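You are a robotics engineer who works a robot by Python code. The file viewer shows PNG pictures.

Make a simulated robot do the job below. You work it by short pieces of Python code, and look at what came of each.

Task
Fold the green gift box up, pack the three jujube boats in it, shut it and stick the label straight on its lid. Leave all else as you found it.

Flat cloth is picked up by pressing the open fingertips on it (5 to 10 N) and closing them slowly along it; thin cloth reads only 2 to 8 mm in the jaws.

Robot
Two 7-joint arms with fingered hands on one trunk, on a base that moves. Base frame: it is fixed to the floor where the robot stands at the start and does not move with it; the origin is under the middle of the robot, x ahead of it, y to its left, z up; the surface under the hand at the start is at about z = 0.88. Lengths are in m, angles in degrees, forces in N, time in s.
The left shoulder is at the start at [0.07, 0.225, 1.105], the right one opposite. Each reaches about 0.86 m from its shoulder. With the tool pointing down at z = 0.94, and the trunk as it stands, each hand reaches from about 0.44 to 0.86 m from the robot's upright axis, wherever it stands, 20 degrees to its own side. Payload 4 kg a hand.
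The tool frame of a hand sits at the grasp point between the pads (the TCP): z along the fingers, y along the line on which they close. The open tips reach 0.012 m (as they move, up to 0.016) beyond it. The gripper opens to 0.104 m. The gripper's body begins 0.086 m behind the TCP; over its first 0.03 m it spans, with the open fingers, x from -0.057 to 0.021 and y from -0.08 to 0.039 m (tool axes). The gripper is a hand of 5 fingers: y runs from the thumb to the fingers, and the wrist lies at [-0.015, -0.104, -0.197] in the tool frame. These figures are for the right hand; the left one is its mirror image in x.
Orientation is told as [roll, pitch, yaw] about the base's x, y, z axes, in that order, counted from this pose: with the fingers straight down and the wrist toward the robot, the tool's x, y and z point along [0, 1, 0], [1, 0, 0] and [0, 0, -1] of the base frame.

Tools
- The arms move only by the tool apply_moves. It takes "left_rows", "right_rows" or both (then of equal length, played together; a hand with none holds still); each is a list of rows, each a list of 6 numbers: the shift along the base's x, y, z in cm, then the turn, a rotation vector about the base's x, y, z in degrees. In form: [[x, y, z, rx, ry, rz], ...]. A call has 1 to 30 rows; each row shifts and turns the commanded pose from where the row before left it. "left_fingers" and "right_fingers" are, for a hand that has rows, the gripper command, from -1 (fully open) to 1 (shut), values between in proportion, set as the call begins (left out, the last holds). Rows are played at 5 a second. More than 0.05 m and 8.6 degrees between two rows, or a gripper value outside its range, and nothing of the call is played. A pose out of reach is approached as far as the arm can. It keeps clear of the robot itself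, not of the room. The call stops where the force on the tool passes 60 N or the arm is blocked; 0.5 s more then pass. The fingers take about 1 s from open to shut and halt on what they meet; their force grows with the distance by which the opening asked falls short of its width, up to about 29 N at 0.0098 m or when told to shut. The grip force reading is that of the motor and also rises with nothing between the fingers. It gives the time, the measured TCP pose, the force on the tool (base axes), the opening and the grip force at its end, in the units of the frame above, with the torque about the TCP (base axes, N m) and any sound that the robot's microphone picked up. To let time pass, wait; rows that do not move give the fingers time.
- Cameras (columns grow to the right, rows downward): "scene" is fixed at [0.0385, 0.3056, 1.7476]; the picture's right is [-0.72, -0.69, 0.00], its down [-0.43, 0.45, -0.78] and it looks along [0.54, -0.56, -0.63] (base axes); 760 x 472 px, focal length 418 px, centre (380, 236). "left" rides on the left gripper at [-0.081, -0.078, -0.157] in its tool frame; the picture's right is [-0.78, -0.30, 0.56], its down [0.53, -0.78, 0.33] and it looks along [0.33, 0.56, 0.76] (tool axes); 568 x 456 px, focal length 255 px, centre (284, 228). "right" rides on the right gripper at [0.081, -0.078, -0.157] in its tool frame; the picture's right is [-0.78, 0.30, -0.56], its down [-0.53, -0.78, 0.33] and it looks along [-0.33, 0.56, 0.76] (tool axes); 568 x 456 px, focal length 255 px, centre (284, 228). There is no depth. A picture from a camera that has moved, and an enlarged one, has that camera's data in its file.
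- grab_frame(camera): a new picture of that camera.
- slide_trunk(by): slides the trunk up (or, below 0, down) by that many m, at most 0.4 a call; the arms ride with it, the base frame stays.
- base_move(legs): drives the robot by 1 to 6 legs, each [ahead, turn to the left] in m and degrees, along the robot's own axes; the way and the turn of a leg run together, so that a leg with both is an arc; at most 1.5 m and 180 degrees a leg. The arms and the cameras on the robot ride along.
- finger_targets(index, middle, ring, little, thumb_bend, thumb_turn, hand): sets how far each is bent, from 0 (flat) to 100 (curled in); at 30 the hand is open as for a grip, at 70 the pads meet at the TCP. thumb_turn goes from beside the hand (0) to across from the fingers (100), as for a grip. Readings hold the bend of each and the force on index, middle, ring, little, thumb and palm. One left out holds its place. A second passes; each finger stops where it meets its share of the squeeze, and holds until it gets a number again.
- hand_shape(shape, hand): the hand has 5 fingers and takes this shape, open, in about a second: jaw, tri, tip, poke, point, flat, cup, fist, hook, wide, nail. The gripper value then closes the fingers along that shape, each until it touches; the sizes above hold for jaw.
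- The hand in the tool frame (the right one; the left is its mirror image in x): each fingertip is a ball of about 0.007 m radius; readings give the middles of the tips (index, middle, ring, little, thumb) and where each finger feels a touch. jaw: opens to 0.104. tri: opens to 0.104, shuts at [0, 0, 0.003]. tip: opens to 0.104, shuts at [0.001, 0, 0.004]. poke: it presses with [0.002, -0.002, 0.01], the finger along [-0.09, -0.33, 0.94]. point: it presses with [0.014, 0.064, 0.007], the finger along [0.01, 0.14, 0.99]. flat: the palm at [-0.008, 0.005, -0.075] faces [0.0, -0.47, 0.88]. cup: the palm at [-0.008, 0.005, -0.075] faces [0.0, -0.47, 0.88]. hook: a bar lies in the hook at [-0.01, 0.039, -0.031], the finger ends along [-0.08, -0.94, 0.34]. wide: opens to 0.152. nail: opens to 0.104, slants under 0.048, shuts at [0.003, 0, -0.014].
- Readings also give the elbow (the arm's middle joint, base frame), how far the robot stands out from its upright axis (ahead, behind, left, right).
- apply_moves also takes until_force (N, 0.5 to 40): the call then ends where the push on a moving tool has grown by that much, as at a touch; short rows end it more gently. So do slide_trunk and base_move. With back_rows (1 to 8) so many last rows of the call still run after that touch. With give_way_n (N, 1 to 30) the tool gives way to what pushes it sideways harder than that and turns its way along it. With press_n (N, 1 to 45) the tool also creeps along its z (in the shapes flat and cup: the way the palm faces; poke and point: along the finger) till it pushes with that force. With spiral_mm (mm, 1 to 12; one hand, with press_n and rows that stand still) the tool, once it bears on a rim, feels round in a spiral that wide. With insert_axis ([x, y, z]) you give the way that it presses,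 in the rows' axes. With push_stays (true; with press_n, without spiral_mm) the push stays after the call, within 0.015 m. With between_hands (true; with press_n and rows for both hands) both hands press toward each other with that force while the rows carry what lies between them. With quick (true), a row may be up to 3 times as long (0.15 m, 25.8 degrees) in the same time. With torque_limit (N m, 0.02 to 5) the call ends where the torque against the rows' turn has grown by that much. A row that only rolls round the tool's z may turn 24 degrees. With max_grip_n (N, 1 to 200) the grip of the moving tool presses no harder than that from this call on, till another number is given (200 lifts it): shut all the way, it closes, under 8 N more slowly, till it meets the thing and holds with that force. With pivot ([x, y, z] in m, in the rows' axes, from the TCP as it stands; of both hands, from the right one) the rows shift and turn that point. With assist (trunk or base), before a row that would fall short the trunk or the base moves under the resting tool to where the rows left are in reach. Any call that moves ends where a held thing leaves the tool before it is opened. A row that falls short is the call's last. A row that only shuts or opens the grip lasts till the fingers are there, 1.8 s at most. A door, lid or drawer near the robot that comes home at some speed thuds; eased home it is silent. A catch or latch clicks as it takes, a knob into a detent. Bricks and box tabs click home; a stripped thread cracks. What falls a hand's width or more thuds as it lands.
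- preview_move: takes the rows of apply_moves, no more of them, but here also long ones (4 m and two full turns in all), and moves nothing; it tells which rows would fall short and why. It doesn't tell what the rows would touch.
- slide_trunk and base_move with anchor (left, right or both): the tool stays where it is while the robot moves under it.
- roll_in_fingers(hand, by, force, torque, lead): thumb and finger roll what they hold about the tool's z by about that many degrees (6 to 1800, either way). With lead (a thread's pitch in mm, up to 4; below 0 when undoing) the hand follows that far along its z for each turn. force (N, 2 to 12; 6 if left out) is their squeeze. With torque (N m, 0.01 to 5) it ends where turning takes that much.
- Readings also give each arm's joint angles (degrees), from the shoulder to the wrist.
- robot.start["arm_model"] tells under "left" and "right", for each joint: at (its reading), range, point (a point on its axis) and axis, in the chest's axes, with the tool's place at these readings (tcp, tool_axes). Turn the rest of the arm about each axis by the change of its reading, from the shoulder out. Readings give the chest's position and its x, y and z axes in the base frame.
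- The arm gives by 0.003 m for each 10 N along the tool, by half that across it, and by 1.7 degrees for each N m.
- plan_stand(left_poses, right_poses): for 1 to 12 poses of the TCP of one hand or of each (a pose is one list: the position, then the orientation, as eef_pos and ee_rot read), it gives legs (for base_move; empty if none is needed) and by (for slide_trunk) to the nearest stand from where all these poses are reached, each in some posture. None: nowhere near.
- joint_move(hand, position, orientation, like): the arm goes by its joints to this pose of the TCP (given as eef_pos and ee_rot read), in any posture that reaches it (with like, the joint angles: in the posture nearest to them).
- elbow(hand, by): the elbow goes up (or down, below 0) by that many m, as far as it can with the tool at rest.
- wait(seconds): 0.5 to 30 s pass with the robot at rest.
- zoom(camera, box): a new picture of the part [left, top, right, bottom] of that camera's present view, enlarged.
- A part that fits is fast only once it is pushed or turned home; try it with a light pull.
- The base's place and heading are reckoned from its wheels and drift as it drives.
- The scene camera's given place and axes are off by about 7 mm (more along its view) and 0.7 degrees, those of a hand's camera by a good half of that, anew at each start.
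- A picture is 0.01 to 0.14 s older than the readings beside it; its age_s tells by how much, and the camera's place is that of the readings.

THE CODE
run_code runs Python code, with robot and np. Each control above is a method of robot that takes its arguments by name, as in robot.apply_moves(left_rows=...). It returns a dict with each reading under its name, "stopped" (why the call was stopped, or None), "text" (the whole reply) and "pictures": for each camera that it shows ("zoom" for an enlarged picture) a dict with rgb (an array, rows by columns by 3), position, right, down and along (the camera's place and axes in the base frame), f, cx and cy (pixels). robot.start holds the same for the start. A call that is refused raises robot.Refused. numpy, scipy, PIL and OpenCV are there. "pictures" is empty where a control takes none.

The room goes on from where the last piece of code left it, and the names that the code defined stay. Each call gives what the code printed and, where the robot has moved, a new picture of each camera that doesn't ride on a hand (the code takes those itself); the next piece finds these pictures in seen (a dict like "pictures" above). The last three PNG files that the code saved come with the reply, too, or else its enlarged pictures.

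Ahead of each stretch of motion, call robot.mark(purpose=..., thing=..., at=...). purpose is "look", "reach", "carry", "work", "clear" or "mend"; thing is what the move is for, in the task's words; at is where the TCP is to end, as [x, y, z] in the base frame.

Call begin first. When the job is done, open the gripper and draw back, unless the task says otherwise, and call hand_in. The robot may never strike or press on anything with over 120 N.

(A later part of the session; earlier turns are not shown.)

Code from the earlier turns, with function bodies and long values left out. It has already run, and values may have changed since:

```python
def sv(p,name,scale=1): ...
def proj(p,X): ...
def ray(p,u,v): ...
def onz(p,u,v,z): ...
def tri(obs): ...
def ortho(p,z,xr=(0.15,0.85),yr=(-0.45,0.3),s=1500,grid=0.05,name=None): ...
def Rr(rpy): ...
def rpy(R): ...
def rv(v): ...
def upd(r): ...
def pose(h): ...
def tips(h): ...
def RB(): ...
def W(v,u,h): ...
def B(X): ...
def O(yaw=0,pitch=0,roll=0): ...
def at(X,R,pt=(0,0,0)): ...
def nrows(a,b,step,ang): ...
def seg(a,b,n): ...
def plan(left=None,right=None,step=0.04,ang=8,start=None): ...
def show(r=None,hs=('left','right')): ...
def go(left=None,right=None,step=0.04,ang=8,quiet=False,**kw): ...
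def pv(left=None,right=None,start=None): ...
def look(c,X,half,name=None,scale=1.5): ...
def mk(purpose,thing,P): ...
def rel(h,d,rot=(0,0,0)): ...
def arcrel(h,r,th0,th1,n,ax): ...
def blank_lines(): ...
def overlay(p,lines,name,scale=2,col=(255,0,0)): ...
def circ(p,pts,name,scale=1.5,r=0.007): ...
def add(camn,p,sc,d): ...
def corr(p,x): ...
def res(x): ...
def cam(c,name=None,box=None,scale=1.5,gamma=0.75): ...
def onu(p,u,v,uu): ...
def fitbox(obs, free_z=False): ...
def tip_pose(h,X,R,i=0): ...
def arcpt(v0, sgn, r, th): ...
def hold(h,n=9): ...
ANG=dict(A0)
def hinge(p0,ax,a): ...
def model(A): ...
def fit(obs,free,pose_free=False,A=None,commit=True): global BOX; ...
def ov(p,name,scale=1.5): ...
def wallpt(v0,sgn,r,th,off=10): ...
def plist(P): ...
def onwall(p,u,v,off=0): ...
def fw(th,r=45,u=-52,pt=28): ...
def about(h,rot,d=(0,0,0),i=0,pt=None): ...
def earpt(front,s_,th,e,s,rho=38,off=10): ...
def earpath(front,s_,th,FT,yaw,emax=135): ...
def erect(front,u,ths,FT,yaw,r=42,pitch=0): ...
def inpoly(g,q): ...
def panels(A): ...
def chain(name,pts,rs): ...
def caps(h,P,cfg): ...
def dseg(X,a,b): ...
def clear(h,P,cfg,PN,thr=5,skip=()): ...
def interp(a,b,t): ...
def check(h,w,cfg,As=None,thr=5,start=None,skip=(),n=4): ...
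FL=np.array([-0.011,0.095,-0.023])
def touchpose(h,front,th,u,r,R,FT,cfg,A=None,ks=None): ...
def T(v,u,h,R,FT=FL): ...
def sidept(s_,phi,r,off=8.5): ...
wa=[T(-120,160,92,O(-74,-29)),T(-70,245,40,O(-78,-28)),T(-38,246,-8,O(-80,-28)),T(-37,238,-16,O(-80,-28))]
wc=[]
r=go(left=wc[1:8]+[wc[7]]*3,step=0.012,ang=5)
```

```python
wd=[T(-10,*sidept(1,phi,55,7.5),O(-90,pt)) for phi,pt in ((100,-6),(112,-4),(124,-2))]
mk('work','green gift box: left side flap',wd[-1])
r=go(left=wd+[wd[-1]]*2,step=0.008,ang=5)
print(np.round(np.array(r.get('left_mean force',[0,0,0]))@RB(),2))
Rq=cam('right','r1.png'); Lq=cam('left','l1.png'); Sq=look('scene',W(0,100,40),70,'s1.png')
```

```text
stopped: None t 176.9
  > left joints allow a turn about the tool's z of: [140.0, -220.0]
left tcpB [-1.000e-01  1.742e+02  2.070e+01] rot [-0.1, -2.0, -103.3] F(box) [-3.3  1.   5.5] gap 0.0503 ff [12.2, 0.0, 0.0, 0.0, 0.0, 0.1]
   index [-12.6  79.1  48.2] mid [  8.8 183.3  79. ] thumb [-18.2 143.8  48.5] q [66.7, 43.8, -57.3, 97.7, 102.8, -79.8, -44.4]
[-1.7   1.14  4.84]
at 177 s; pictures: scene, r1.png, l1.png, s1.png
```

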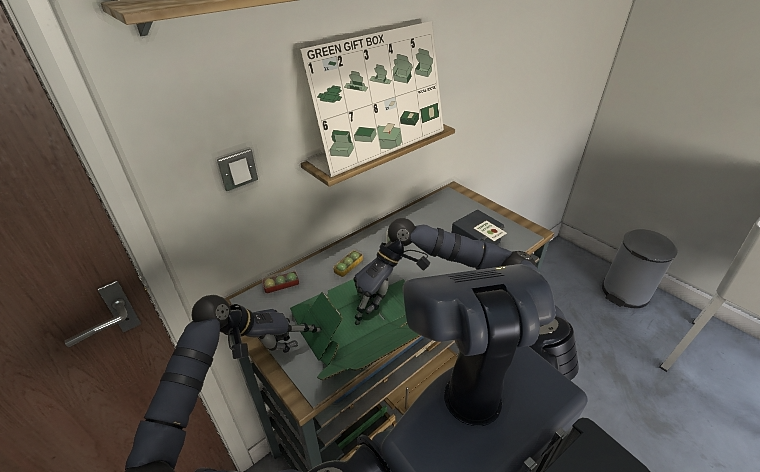

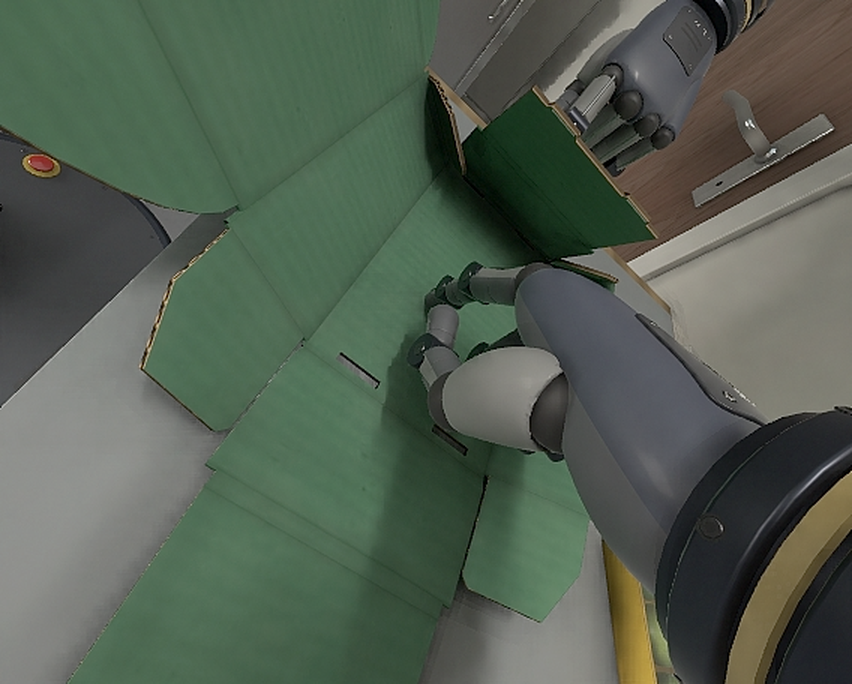

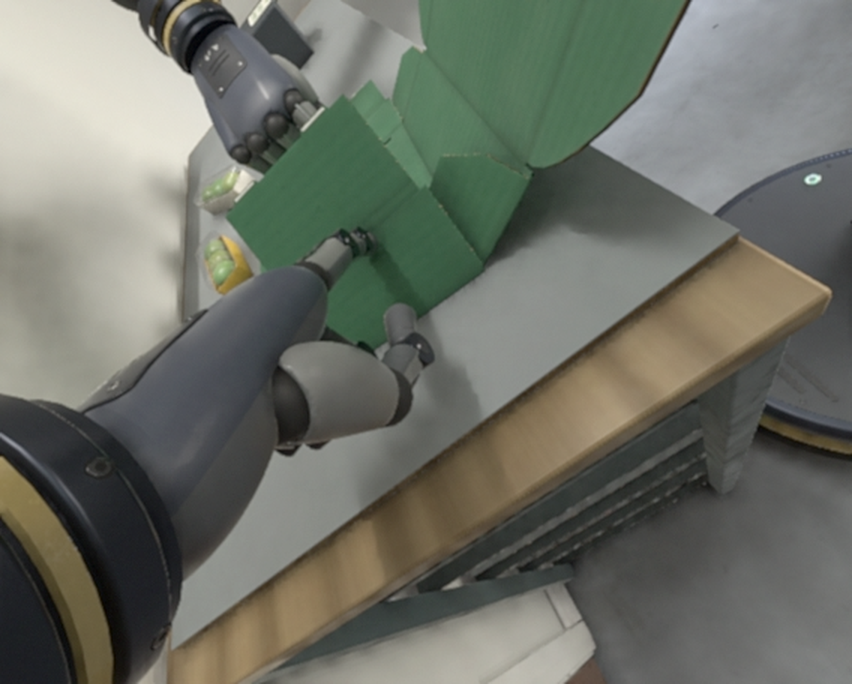

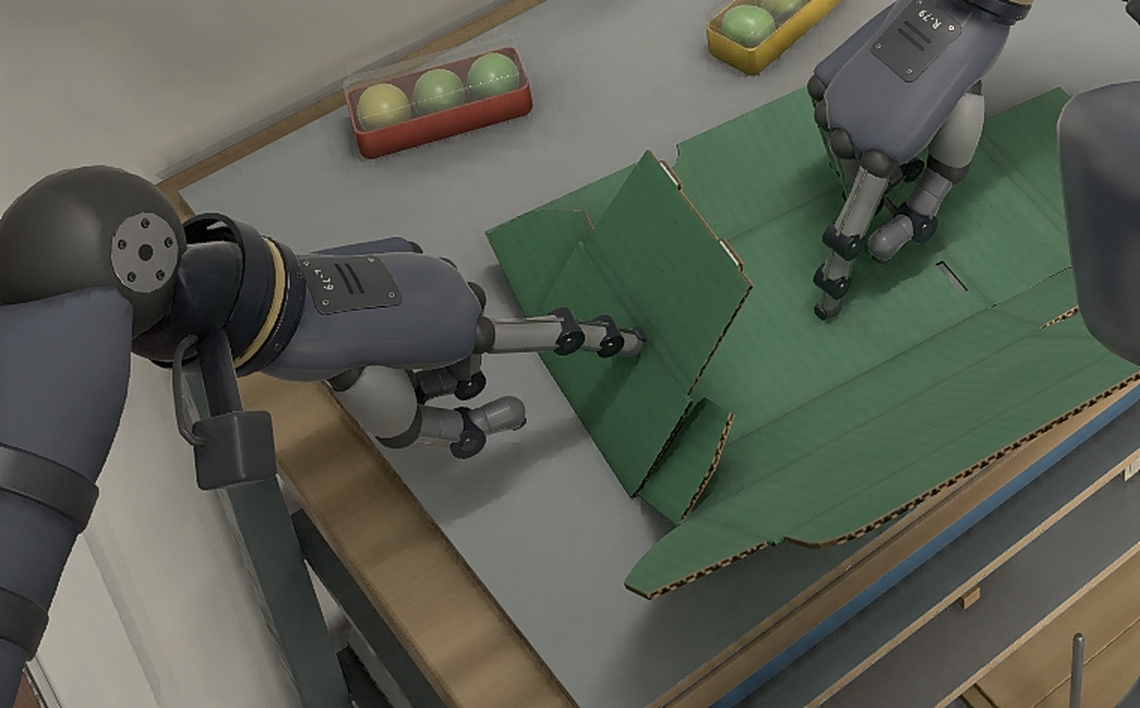

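```python
ANG.update(b=37,f=36,sL=125,eFL=128,eBL=128)
def hookpt(s_,s,dr,d,off=8.5):
    t=np.radians(s); q=np.radians(dr)
    return s_*(103.3+59.7*np.cos(t)+d*np.cos(q)+off*np.sin(q)), 59.7*np.sin(t)+d*np.sin(q)-off*np.cos(q)-1.5
we=[T(-10,*sidept(1,121,64,8.5),O(-90,4)),T(-10,*sidept(1,121,85,8.5),O(-90,10)),T(-10,*sidept(1,123,110,8.5),O(-90,12))]
As=[dict(sL=121,eFL=125,eBL=125)]*2+[dict(sL=123)]
wf=[]
for s,dr,pt in ((132,135,13),(133,155,15),(133,175,18),(132,195,21),(130,210,24)):
    wf.append(T(-10,*hookpt(1,s,dr,52),O(-90,pt))); As.append(dict(sL=s,sL2=dr-s,eFL=135,eBL=135)); print(np.round(hookpt(1,s,dr,52)))
check('left',we+wf,'flat',As)
def hh(PL,PR,cl,cr):
    best=(99,)
    for n,a,b,r in caps('left',PL,cl):
        X=np.linspace(a,b,12)
        for m,c,d,q in caps('right',PR,cr):
            e=dseg(X,c,d).min()-r-q
            if e<best[0]: best=(round(e,1),n,m)
    return best
print([hh(P,pose('right'),'flat','point') for P in wf])
print([clear('right',pose('right'),'point',panels(dict(ANG,**a)),20,('floor','front','outR')) for a in As[3:]])
r=pv(left=we+wf)
```

```text
[33. 86.]
[19. 72.]
[12. 55.]
[11. 38.]
[16. 26.]
0 {'tip-outL': -0.5, 'tip-inL': -0.2}
1 {'tip-outL': 2.9, 'tip-inL': -0.8}
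2 {'tip-inL': -1.0}
3 {'tip-inL': -1.0}
4 {'tip-inL': -1.1}
5 {'tip-inL': -1.3}
6 {'tip-inL': -1.4}
7 {'tip-inL': -1.3, 'thumb-outL': 2.7}
[(np.float64(62.7), 'tip', 'index'), (np.float64(45.3), 'tip', 'index'), (np.float64(33.3), 'tip', 'index'), (np.float64(30.6), 'tip', 'index'), (np.float64(33.5), 'tip', 'index')]
[{'thumb-table': 19.3, 'index-table': 15.7, 'tip-table': 1.2}, {'thumb-table': 19.3, 'index-table': 15.7, 'tip-table': 1.2}, {'thumb-table': 19.3, 'index-table': 15.7, 'tip-table': 1.2}, {'thumb-table': 19.3, 'index-table': 15.7, 'tip-table': 1.2}, {'thumb-table': 19.3, 'index-table': 15.7, 'tip-table': 1.2}]
every row is in reach
left fingertips at the last pose, as now bent (base frame): [[0.588, -0.124, 0.914], [0.625, -0.051, 0.988], [0.641, -0.054, 0.993], [0.652, -0.059, 0.997], [0.594, -0.066, 0.943]]
at 177 s; pictures: scene
```

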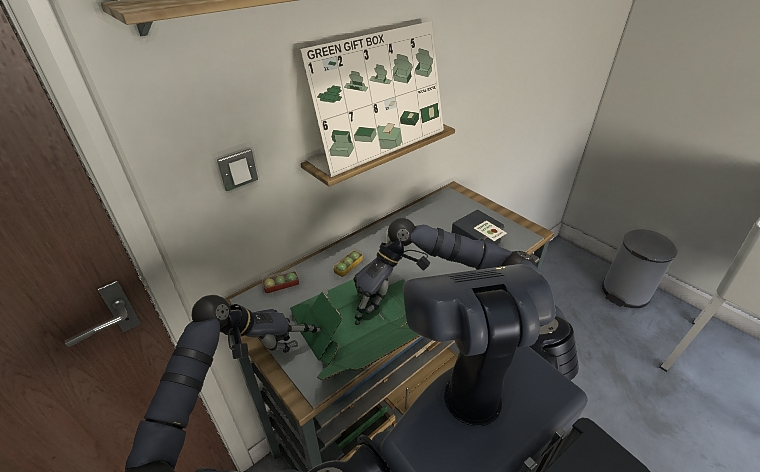

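```python
we[2]=T(-10,*sidept(1,123,103,8.5),O(-90,12))
wf=[T(-10,*hookpt(1,s,dr,45),O(-90,pt)) for s,dr,pt in ((132,135,13),(133,155,15),(133,175,18),(132,195,21),(130,210,24))]
mk('work','green gift box: left inner wall',wf[-1])
r=go(left=we+wf[:2],step=0.01,ang=5)
Rq=cam('right','r1.png'); Lq=cam('left','l1.png'); Sq=look('scene',W(0,70,40),70,'s1.png')
```

```text
stopped: None t 180.0
  > left joints allow a turn about the tool's z of: [130.0, -210.0]
left tcpB [  1.1 123.1  69.7] rot [-0.1, 15.7, -102.7] F(box) [ 0.2 -1.   1.6] gap 0.0525 ff [2.1, 0.1, 0.0, 0.2, 0.1, 0.0]
   index [-19.6  20.8  71.2] mid [  9.9 114.2 128.1] thumb [-16.7  85.6  87. ] q [81.5, 29.7, -65.5, 94.8, 94.6, -92.1, -28.0]
at 180 s; pictures: scene, r1.png, l1.png, s1.png
```

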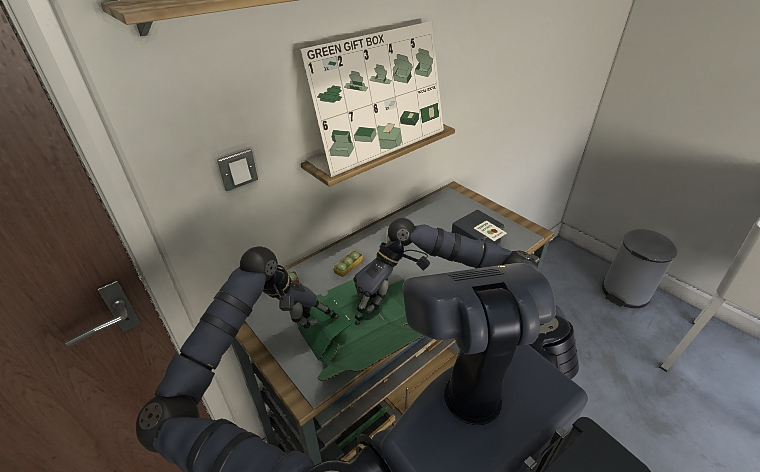

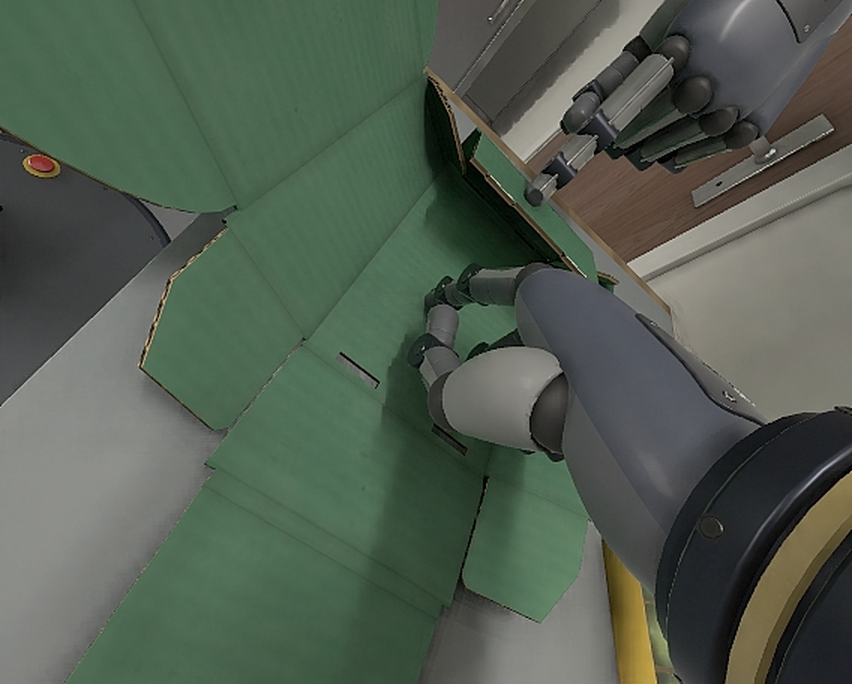

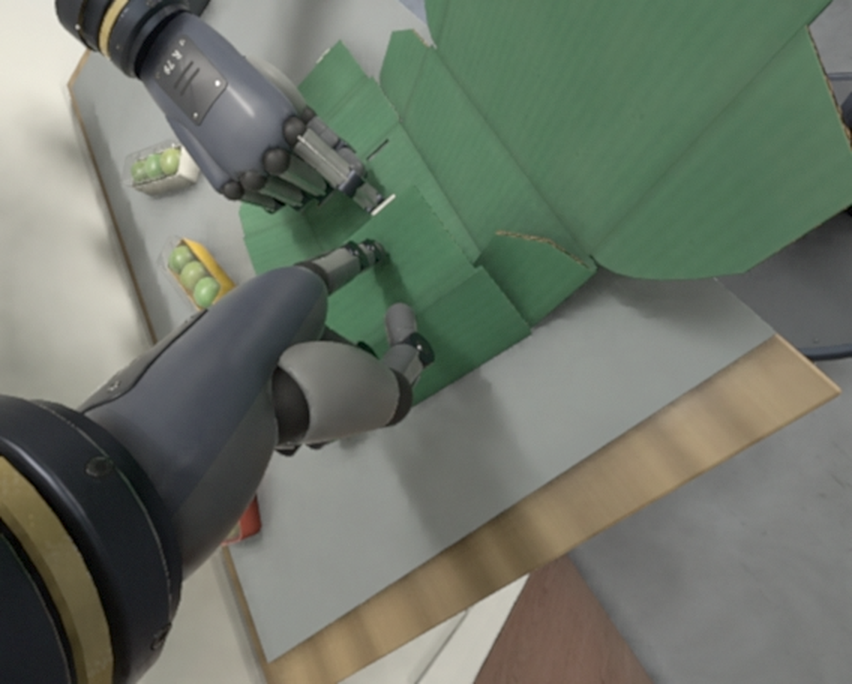

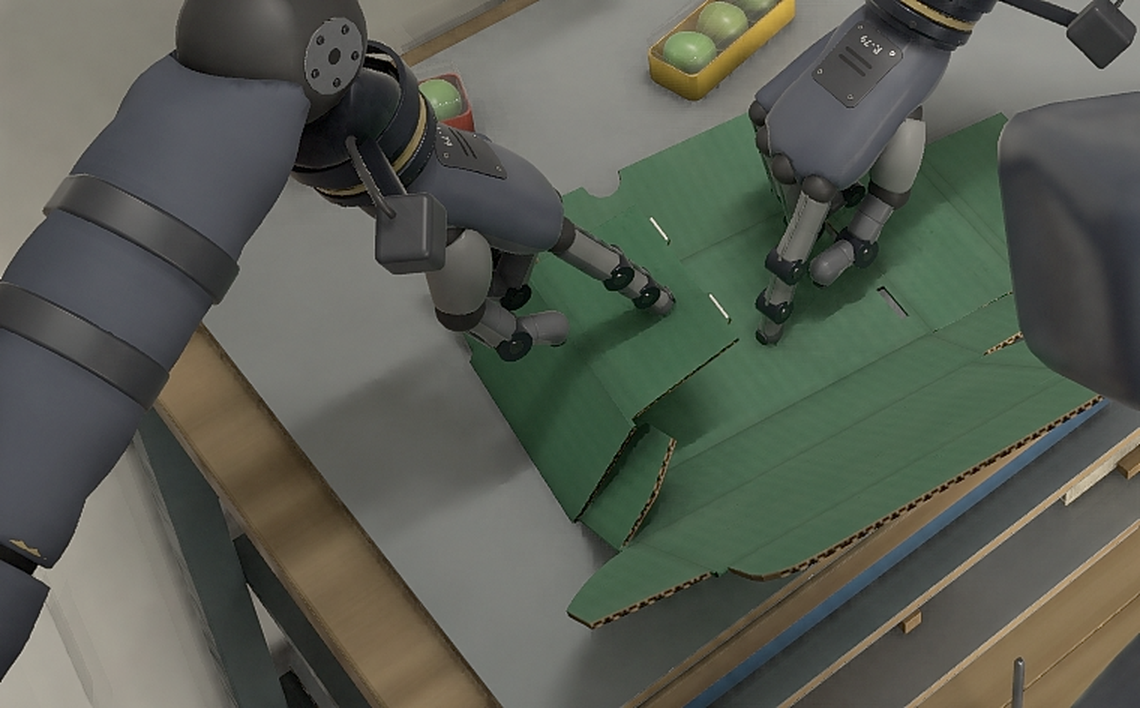

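```python
cf=((125,178,18),(122,198,22),(119,213,26),(116,226,30))
wg=[T(-8,*hookpt(1,s,dr,45),O(-90,pt)) for s,dr,pt in cf]
check('left',wg,'flat',[dict(sL=s,sL2=dr-s) for s,dr,pt in cf])
r=go(left=wg+[wg[-1]]*2,step=0.01,ang=5)
print(np.round(np.array(r.get('left_mean force',[0,0,0]))@RB(),2))
Rq=cam('right','r1.png'); Lq=cam('left','l1.png'); Sq=look('scene',W(0,70,40),70,'s1.png')
```

```text
0 {'index-inL': -8.6, 'tip-inL': -7.9}
1 {'tip-inL': -1.4}
2 {'tip-inL': -1.2}
3 {'tip-inL': -1.0, 'index-inL': 4.4}
stopped: None t 182.0
  > left joints allow a turn about the tool's z of: [100.0, -190.0]
left tcpB [  5.6 133.3  53.5] rot [0.3, 30.3, -102.7] F(box) [ 1.3 -0.1  2. ] gap 0.0556 ff [1.7, 0.0, 0.0, 0.0, 0.0, 0.0]
   index [ 1.  32.3 29.1] mid [ 14.1 110.  107.8] thumb [-12.4  92.7  60.7] q [84.9, 24.4, -72.5, 91.9, 88.7, -99.4, -26.0]
[-1.5  -2.16  2.19]
at 182 s; pictures: scene, r1.png, l1.png, s1.png
```

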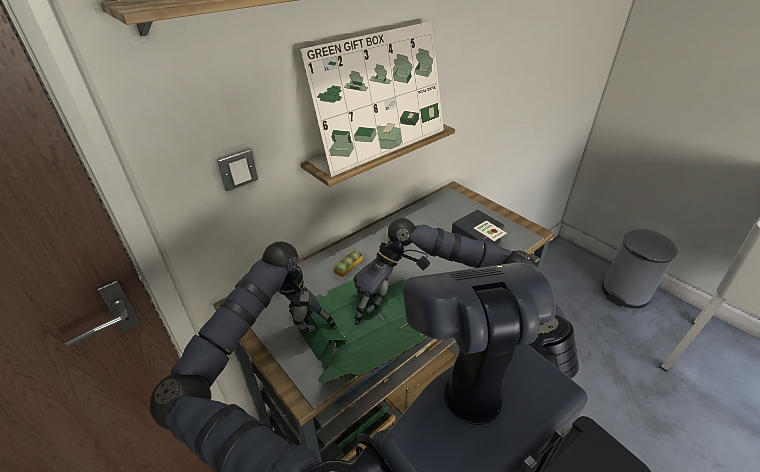

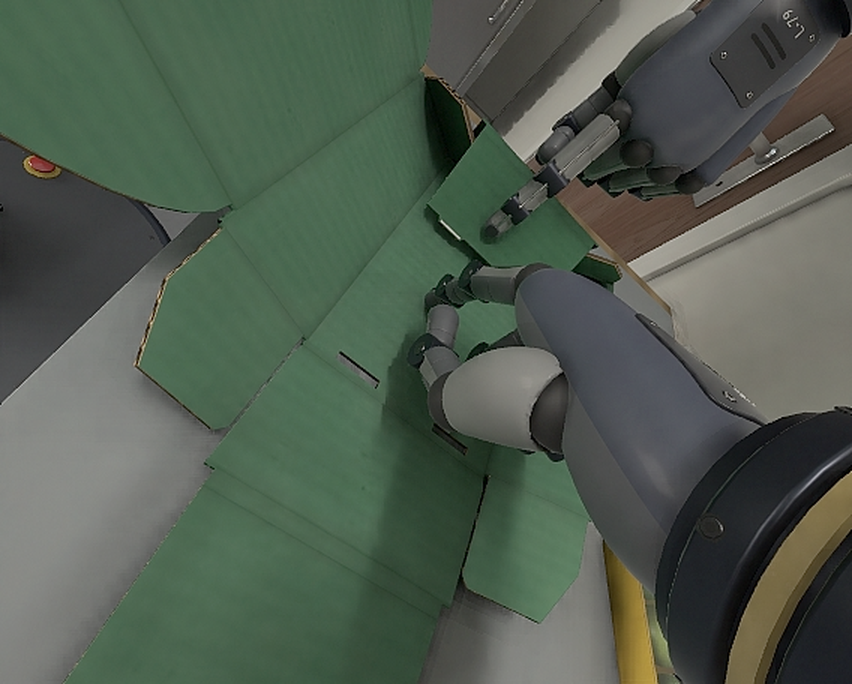

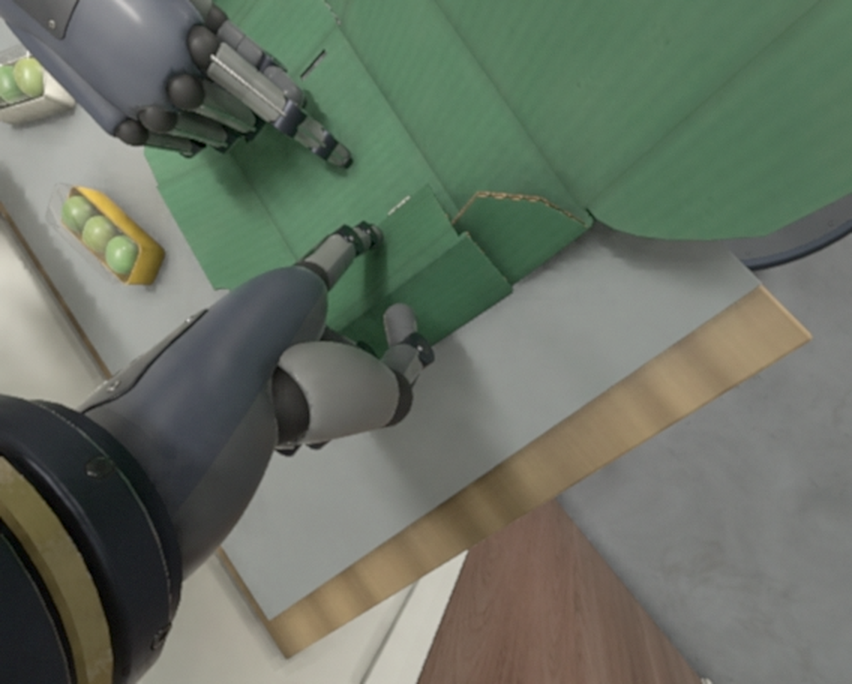

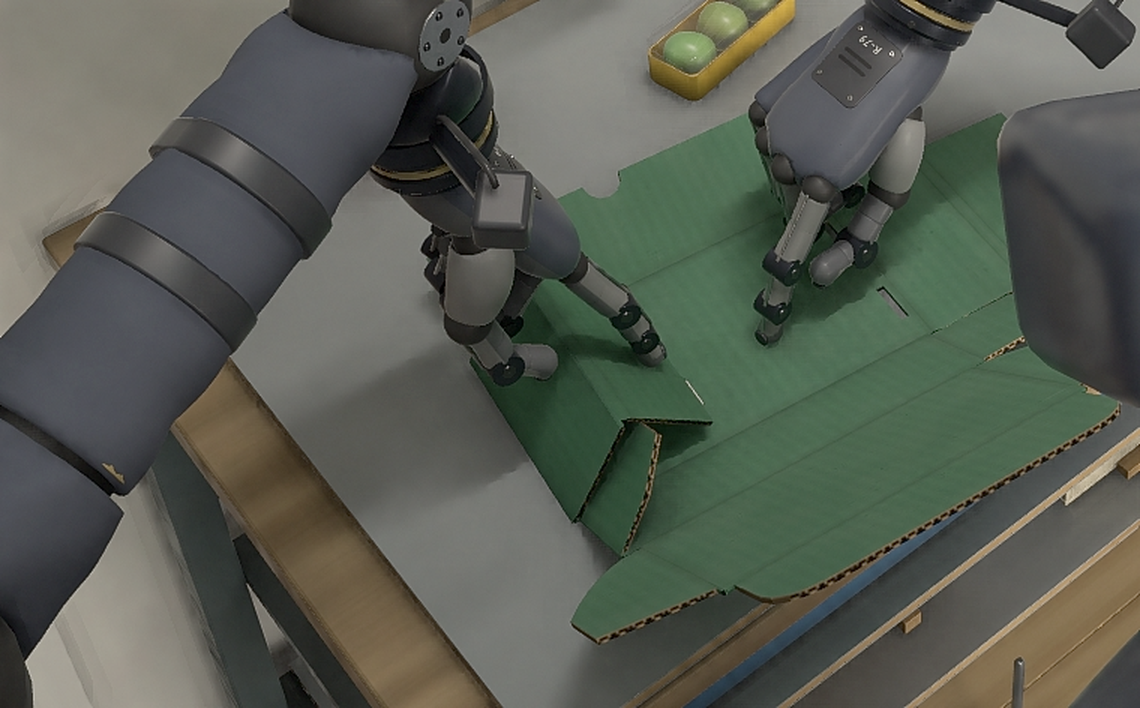

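```python
cf=((118,205,24),(110,180,16),(96,158,8),(80,138,2),(68,118,0))
wh=[T(-8,*hookpt(1,s,dr,42),O(-90,pt)) for s,dr,pt in cf]
print([np.round(hookpt(1,s,dr,42)) for s,dr,pt in cf])
mk('clear','green gift box: left inner wall',wh[-1])
r=go(left=wh,step=0.01,ang=5)
Rq=cam('right','r1.png'); Lq=cam('left','l1.png'); Sq=look('scene',W(0,70,40),70,'s1.png')
```

```text
[array([34., 41.]), array([41., 63.]), array([61., 81.]), array([88., 92.]), array([113.,  95.])]
stopped: None t 185.6
  > left joints allow a turn about the tool's z of: [130.0, -220.0]
left tcpB [ -0.7 209.3  71.4] rot [-0.1, 0.0, -103.1] F(box) [-0.  -0.3  0.3] gap 0.0507 ff [0.0, 0.1, 0.1, 0.1, 0.1, 0.1]
   index [-11.9 113.4  96. ] mid [  8.1 216.5 130. ] thumb [-18.8 178.   98.2] q [71.9, 46.6, -54.9, 96.5, 106.4, -86.7, -44.2]
at 186 s; pictures: scene, r1.png, l1.png, s1.png
```

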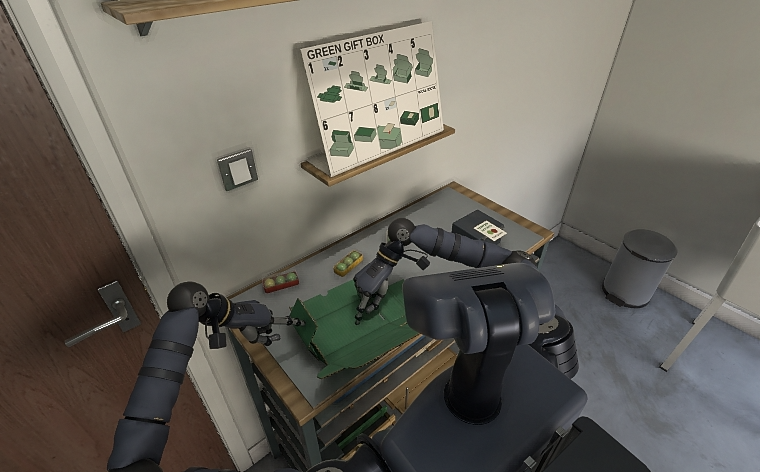

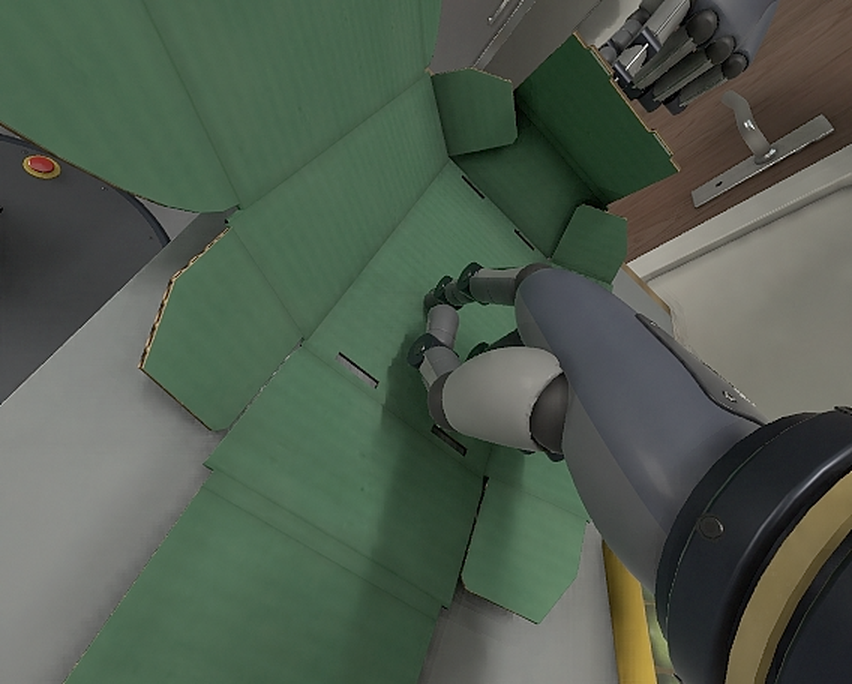

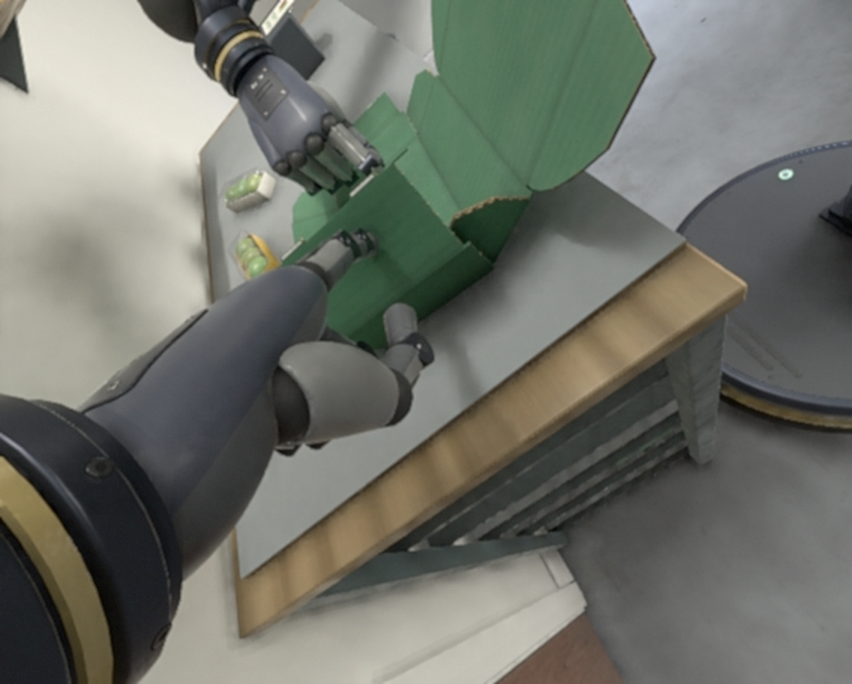

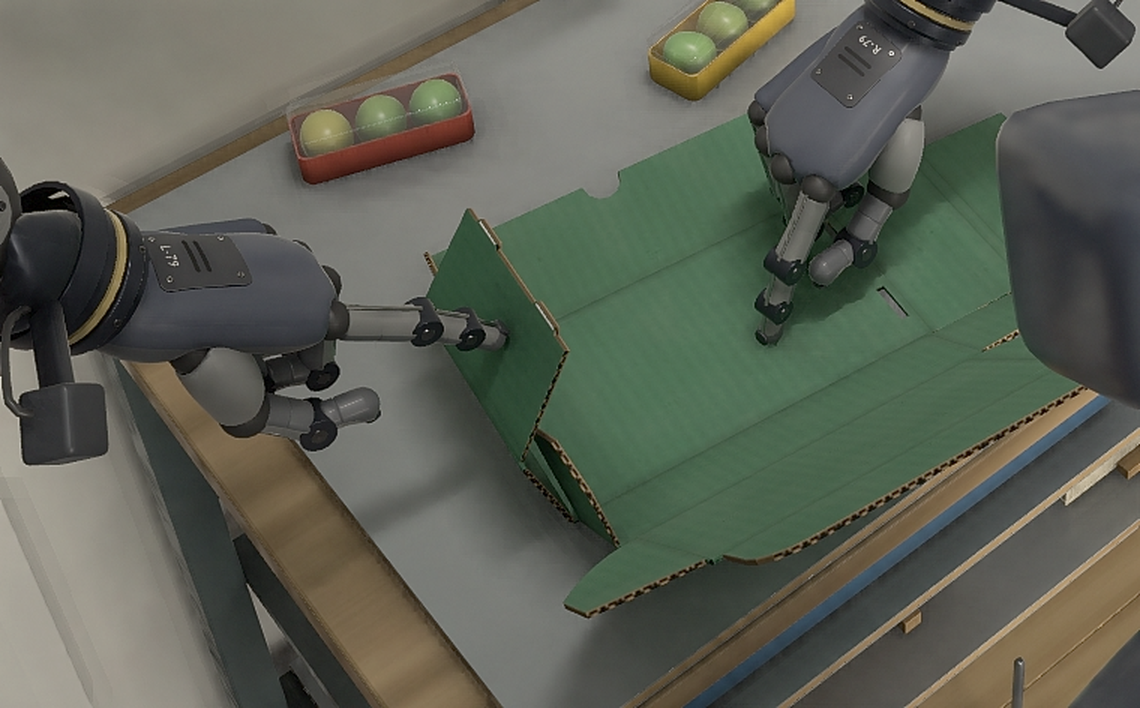

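```python
ANG.update(sL=68,sL2=30,sL3=20,eFL=80,eBL=78,b=38,f=33)
obs=[(Sq,1.5,dict(inBL=(567,352),inFL=(470,209),sideBL=(521,468),BtopL=(617,545),nL=(581,189),nR=(620,171),FtopL=(437,253))),
 (Rq,1.5,dict(inBL=(577,35),inFL=(678,170),sideFL=(606,208),eBL1=(470,68),eBL2=(512,83),eBL3=(517,143),BtopL=(430,72),eFL2=(626,219),eFL3=(583,205),FtopL=(612,283))),
 (Lq,1.5,dict(inBL=(393,165),sideBL=(468,243),eBL2=(452,217),BtopL=(529,197)))]
a=fit(obs,['sL','sL2','sL3','eFL','eBL','b','f'],pose_free=True)
ov(Rq,'r1.png'); ov(Sq,'s1.png'); ov(Lq,'l1.png')
```

```text
{'sL': 70.2, 'sL2': 22.9, 'sL3': 30.7, 'eFL': 77.0, 'eBL': 84.0, 'b': 37.8, 'f': 28.6} c [ 0.5927 -0.1405  0.8905] yaw -13.5 res [-0.7 -0.6 -0.2 -0.2 -0.3 -0.2 -0.3 -0.2  0.3 -0.6 -0.1 -0.  -5.   1.8
 -2.7 -1.1  0.   1.6  2.8  0.6 -1.2 -0.6 -0.7  1.5 -1.5 -0.6 -0.7 -1.4
 -0.3  0.5 -2.  -0.5  0.4  3.6  0.  -0.2 -0.2  0.5 -0.9  1.4  0.1 -1. ]
at 186 s; pictures: r1.png, s1.png, l1.png
```

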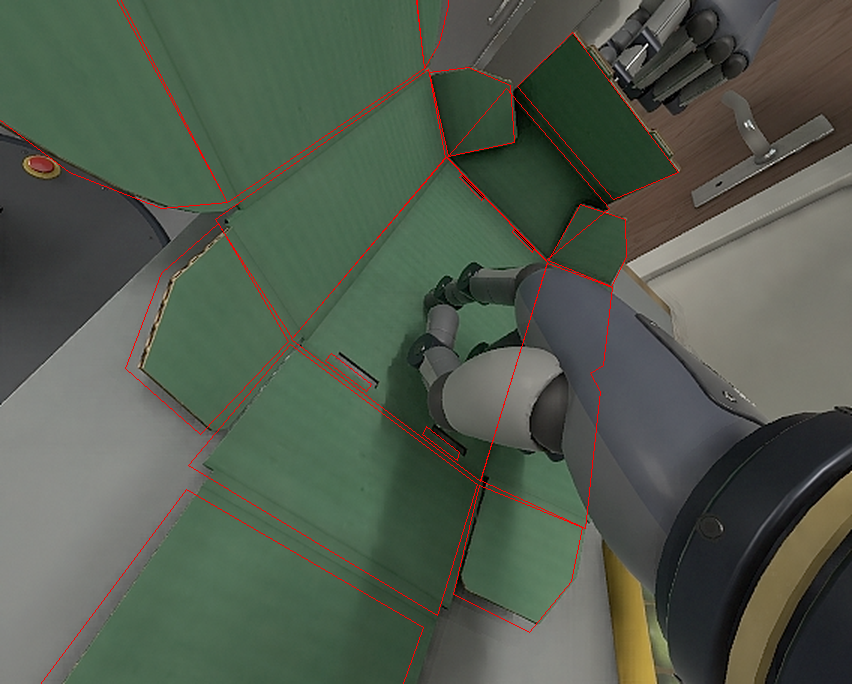

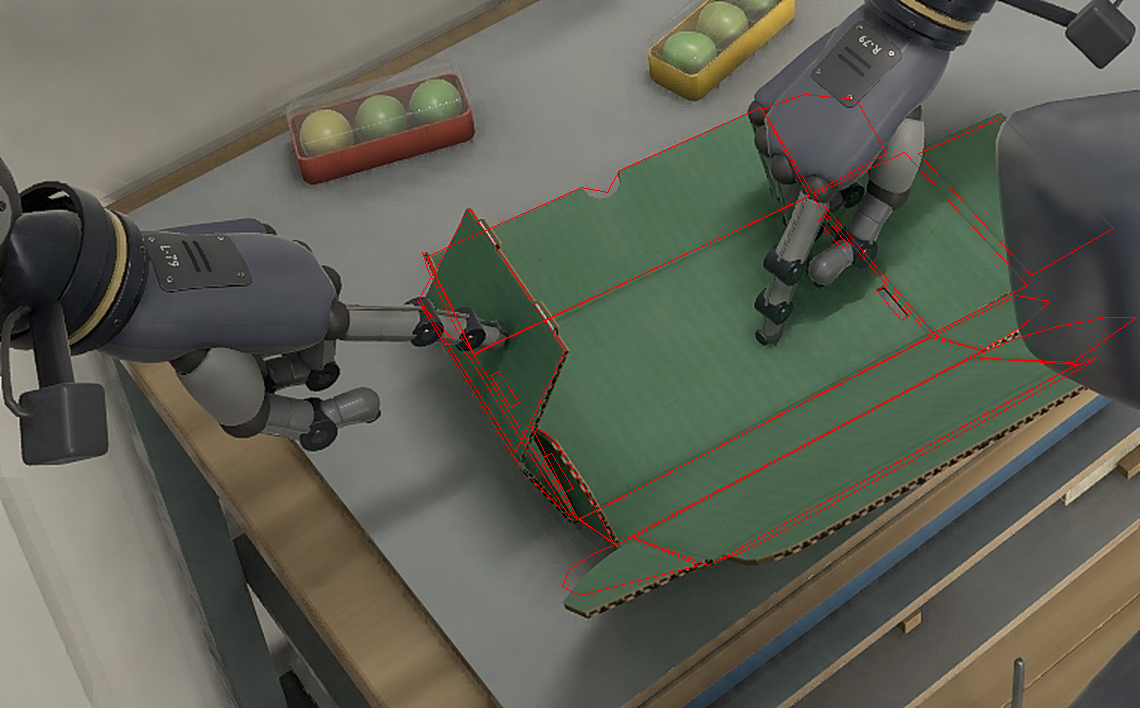

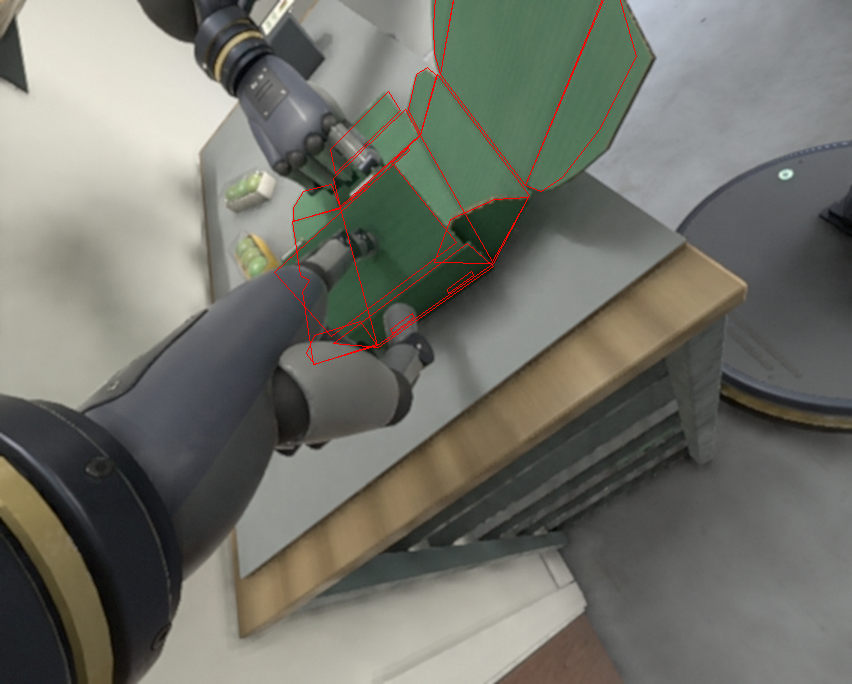

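```python
ANG.update(dL=0,l=5,t=5)
wF=[T(5,150,80,O(-92,1)),T(90,150,28,O(-95,2)),T(116,120,11,O(-95,2)),T(116,96,9.5,O(-95,2))]
AsF=[{}]*4
for th,u,r_,yw,pt in [(31,93,51,-95,1),(40,90,48,-96,-1),(50,88,45,-97,-4),(63,85,44,-100,-7),(77,85,44,-103,-8),(91,85,44,-105,-8)]:
    P,off,c=touchpose('left',True,th,u,r_,O(yw,pt),FL,'flat'); wF.append(P); AsF.append({'f':th}); print(th,off,B(P[0]+P[1]@FL))
check('left',wF,'flat',AsF)
for th in (30,40,50,60,75,90):
    PN=panels(dict(ANG,f=th)); from scipy.spatial import cKDTree
    print(th,[round(cKDTree(PN[k]).query(PN['eFL'][np.abs(PN['eFL'][:,0]-59.5)+PN['eFL'][:,2]>25])[0].min(),1) for k in ('outL','inL')])
r=pv(left=wF)
```

```text
31 18.5 [112.7  93.    8.9]
40 19.0 [108.5  90.   14.8]
50 17.0 [101.4  88.   22. ]
63 13.5 [91.5 85.  31.6]
77 9.5 [78.7 85.  39.2]
91 8.0 [66.7 85.  42.6]
0 {}
1 {}
2 {}
3 {'thumb-table': 4.5, 'index-front': 1.1, 'index-eFL': 1.5, 'tip-front': 2.9, 'tip-eFL': 3.1}
4 {'thumb-table': 2.4, 'index-front': -0.3, 'index-eFL': -0.2, 'tip-front': 2.7, 'tip-eFL': 2.8, 'tip-table': 4.9}
5 {'thumb-table': 3.1, 'index-front': -0.3, 'index-eFL': -0.2, 'tip-front': 3.4, 'tip-eFL': 3.3}
6 {'index-front': -0.2, 'index-eFL': -0.1, 'tip-front': 4.3, 'tip-eFL': 4.5}
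7 {'index-front': -0.4, 'index-eFL': -0.4, 'tip-front': 3.1, 'tip-eFL': 4.1}
8 {'index-front': -0.2, 'index-eFL': -0.2, 'tip-front': 1.4, 'tip-eFL': 2.6}
9 {'index-front': 0.1, 'index-eFL': 0.3, 'tip-front': -0.4, 'tip-eFL': 2.8}
30 [np.float64(4.5), np.float64(11.8)]
40 [np.float64(3.6), np.float64(8.3)]
50 [np.float64(3.1), np.float64(9.0)]
60 [np.float64(1.4), np.float64(10.8)]
75 [np.float64(0.6), np.float64(15.5)]
90 [np.float64(0.8), np.float64(18.6)]
every row is in reach
left fingertips at the last pose, as now bent (base frame): [[0.678, -0.075, 0.935], [0.747, 0.009, 0.954], [0.763, 0.005, 0.958], [0.774, 0.0, 0.962], [0.704, -0.015, 0.928]]
at 186 s; pictures: scene
```

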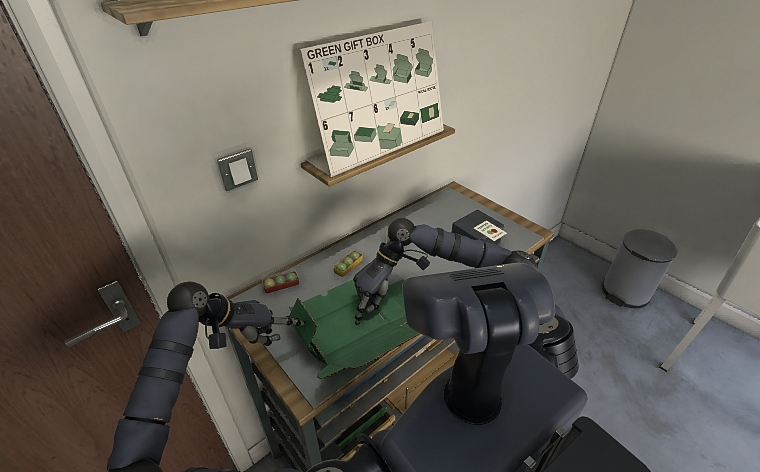

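```python
mk('work','green gift box: front wall',wF[-1])
r=go(left=wF[:4],step=0.03,ang=6,quiet=True)
Rq0=cam('right','r0.png')
r=go(left=wF[4:]+[wF[-1]]*2,step=0.01,ang=6)
print(np.round(np.array(r.get('left_mean force',[0,0,0]))@RB(),2))
Rq=cam('right','r1.png'); Sq=look('scene',W(0,70,40),70,'s1.png')
```

```text
stopped: None t 190.1
  > left joints allow a turn about the tool's z of: [30.0, -250.0]
left tcpB [103.  168.7   4.1] rot [-0.3, -8.1, -118.0] F(box) [ 3.1 -0.1 -1.4] gap 0.0555 ff [4.2, 0.1, 0.1, 0.0, 0.0, 0.0]
   index [66.2 79.6 49.3] mid [115.6 181.4  61.1] thumb [ 78.9 146.7  35.1] q [73.0, 23.4, -56.4, 53.7, 106.2, -94.5, -78.6]
[ 4.   -0.28 -1.63]
at 190 s; pictures: scene, r0.png, r1.png, s1.png
```

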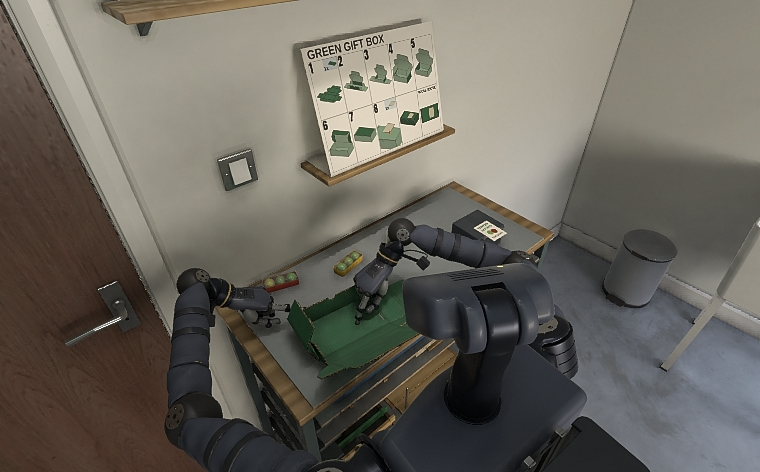

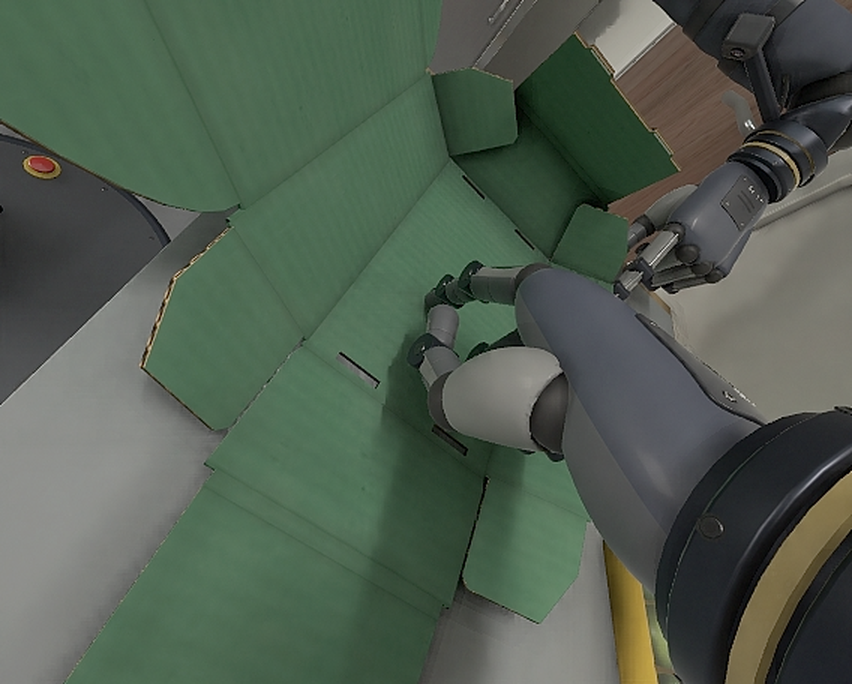

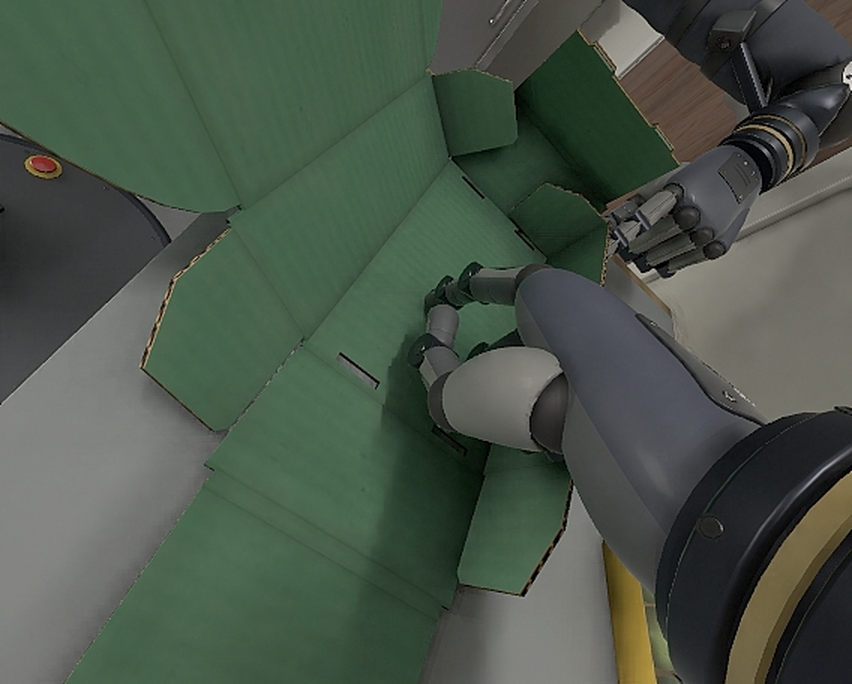

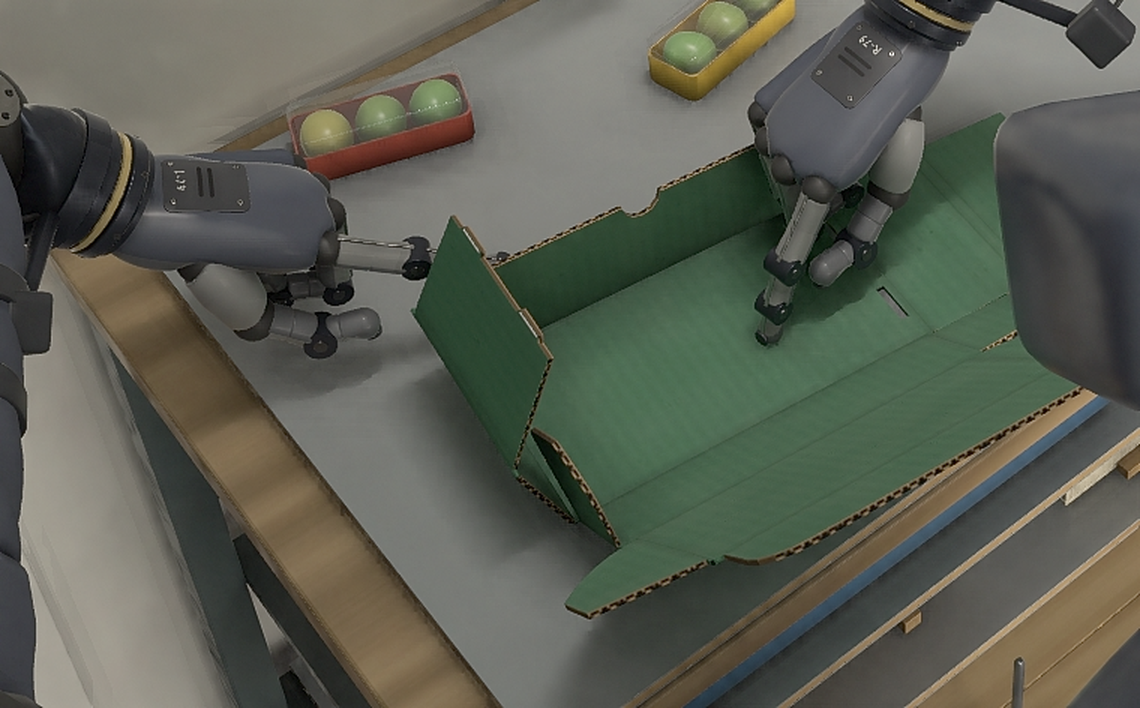

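```python
for s in (1,2,4,8):
    r=upd(robot.wait(seconds=s))
    print(r['t'],np.round(np.array(r['left_mean force'])@RB(),2),r['left_finger forces'][0],B(tips('left')[0]))
```

```text
191.1 [2.64 0.05 0.26] 3.2 [67.8 90.2 32.5]
193.4 [ 2.87  0.08 -0.97] 2.8 [69.  89.7 33.3]
197.4 [ 2.99  0.14 -1.07] 4.8 [64.6 85.2 42.4]
205.4 [ 2.6  -0.05 -0.56] 2.5 [70.1 79.6 46.1]
at 206 s; pictures: scene
```

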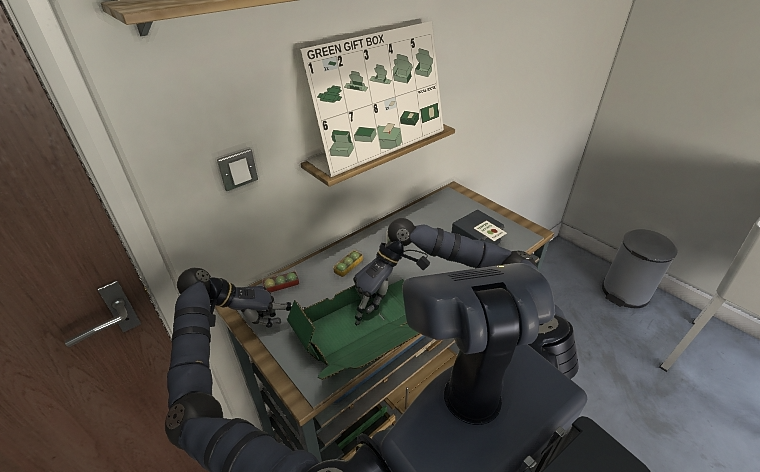

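```python
mk('clear','green gift box: front wall',wF[6])
r=go(left=[wF[8],wF[7],wF[6]],step=0.005,ang=6)
Rq=cam('right','r1.png'); Sq=look('scene',W(0,70,40),70,'s1.png')
```

```text
stopped: None t 207.6
  > left joints allow a turn about the tool's z of: [30.0, -230.0]
left tcpB [122.2 178.3  -5.9] rot [0.2, -4.2, -111.2] F(box) [-0.6  1.1  0.1] gap 0.0464 ff [0.7, 0.0, 0.0, 0.0, 0.0, 0.0]
   index [102.8  90.7  19.6] mid [132.2 188.5  52.1] thumb [100.4 151.6  23. ] q [73.4, 23.3, -57.4, 52.7, 102.0, -90.2, -74.9]
at 208 s; pictures: scene, r1.png, s1.png
```

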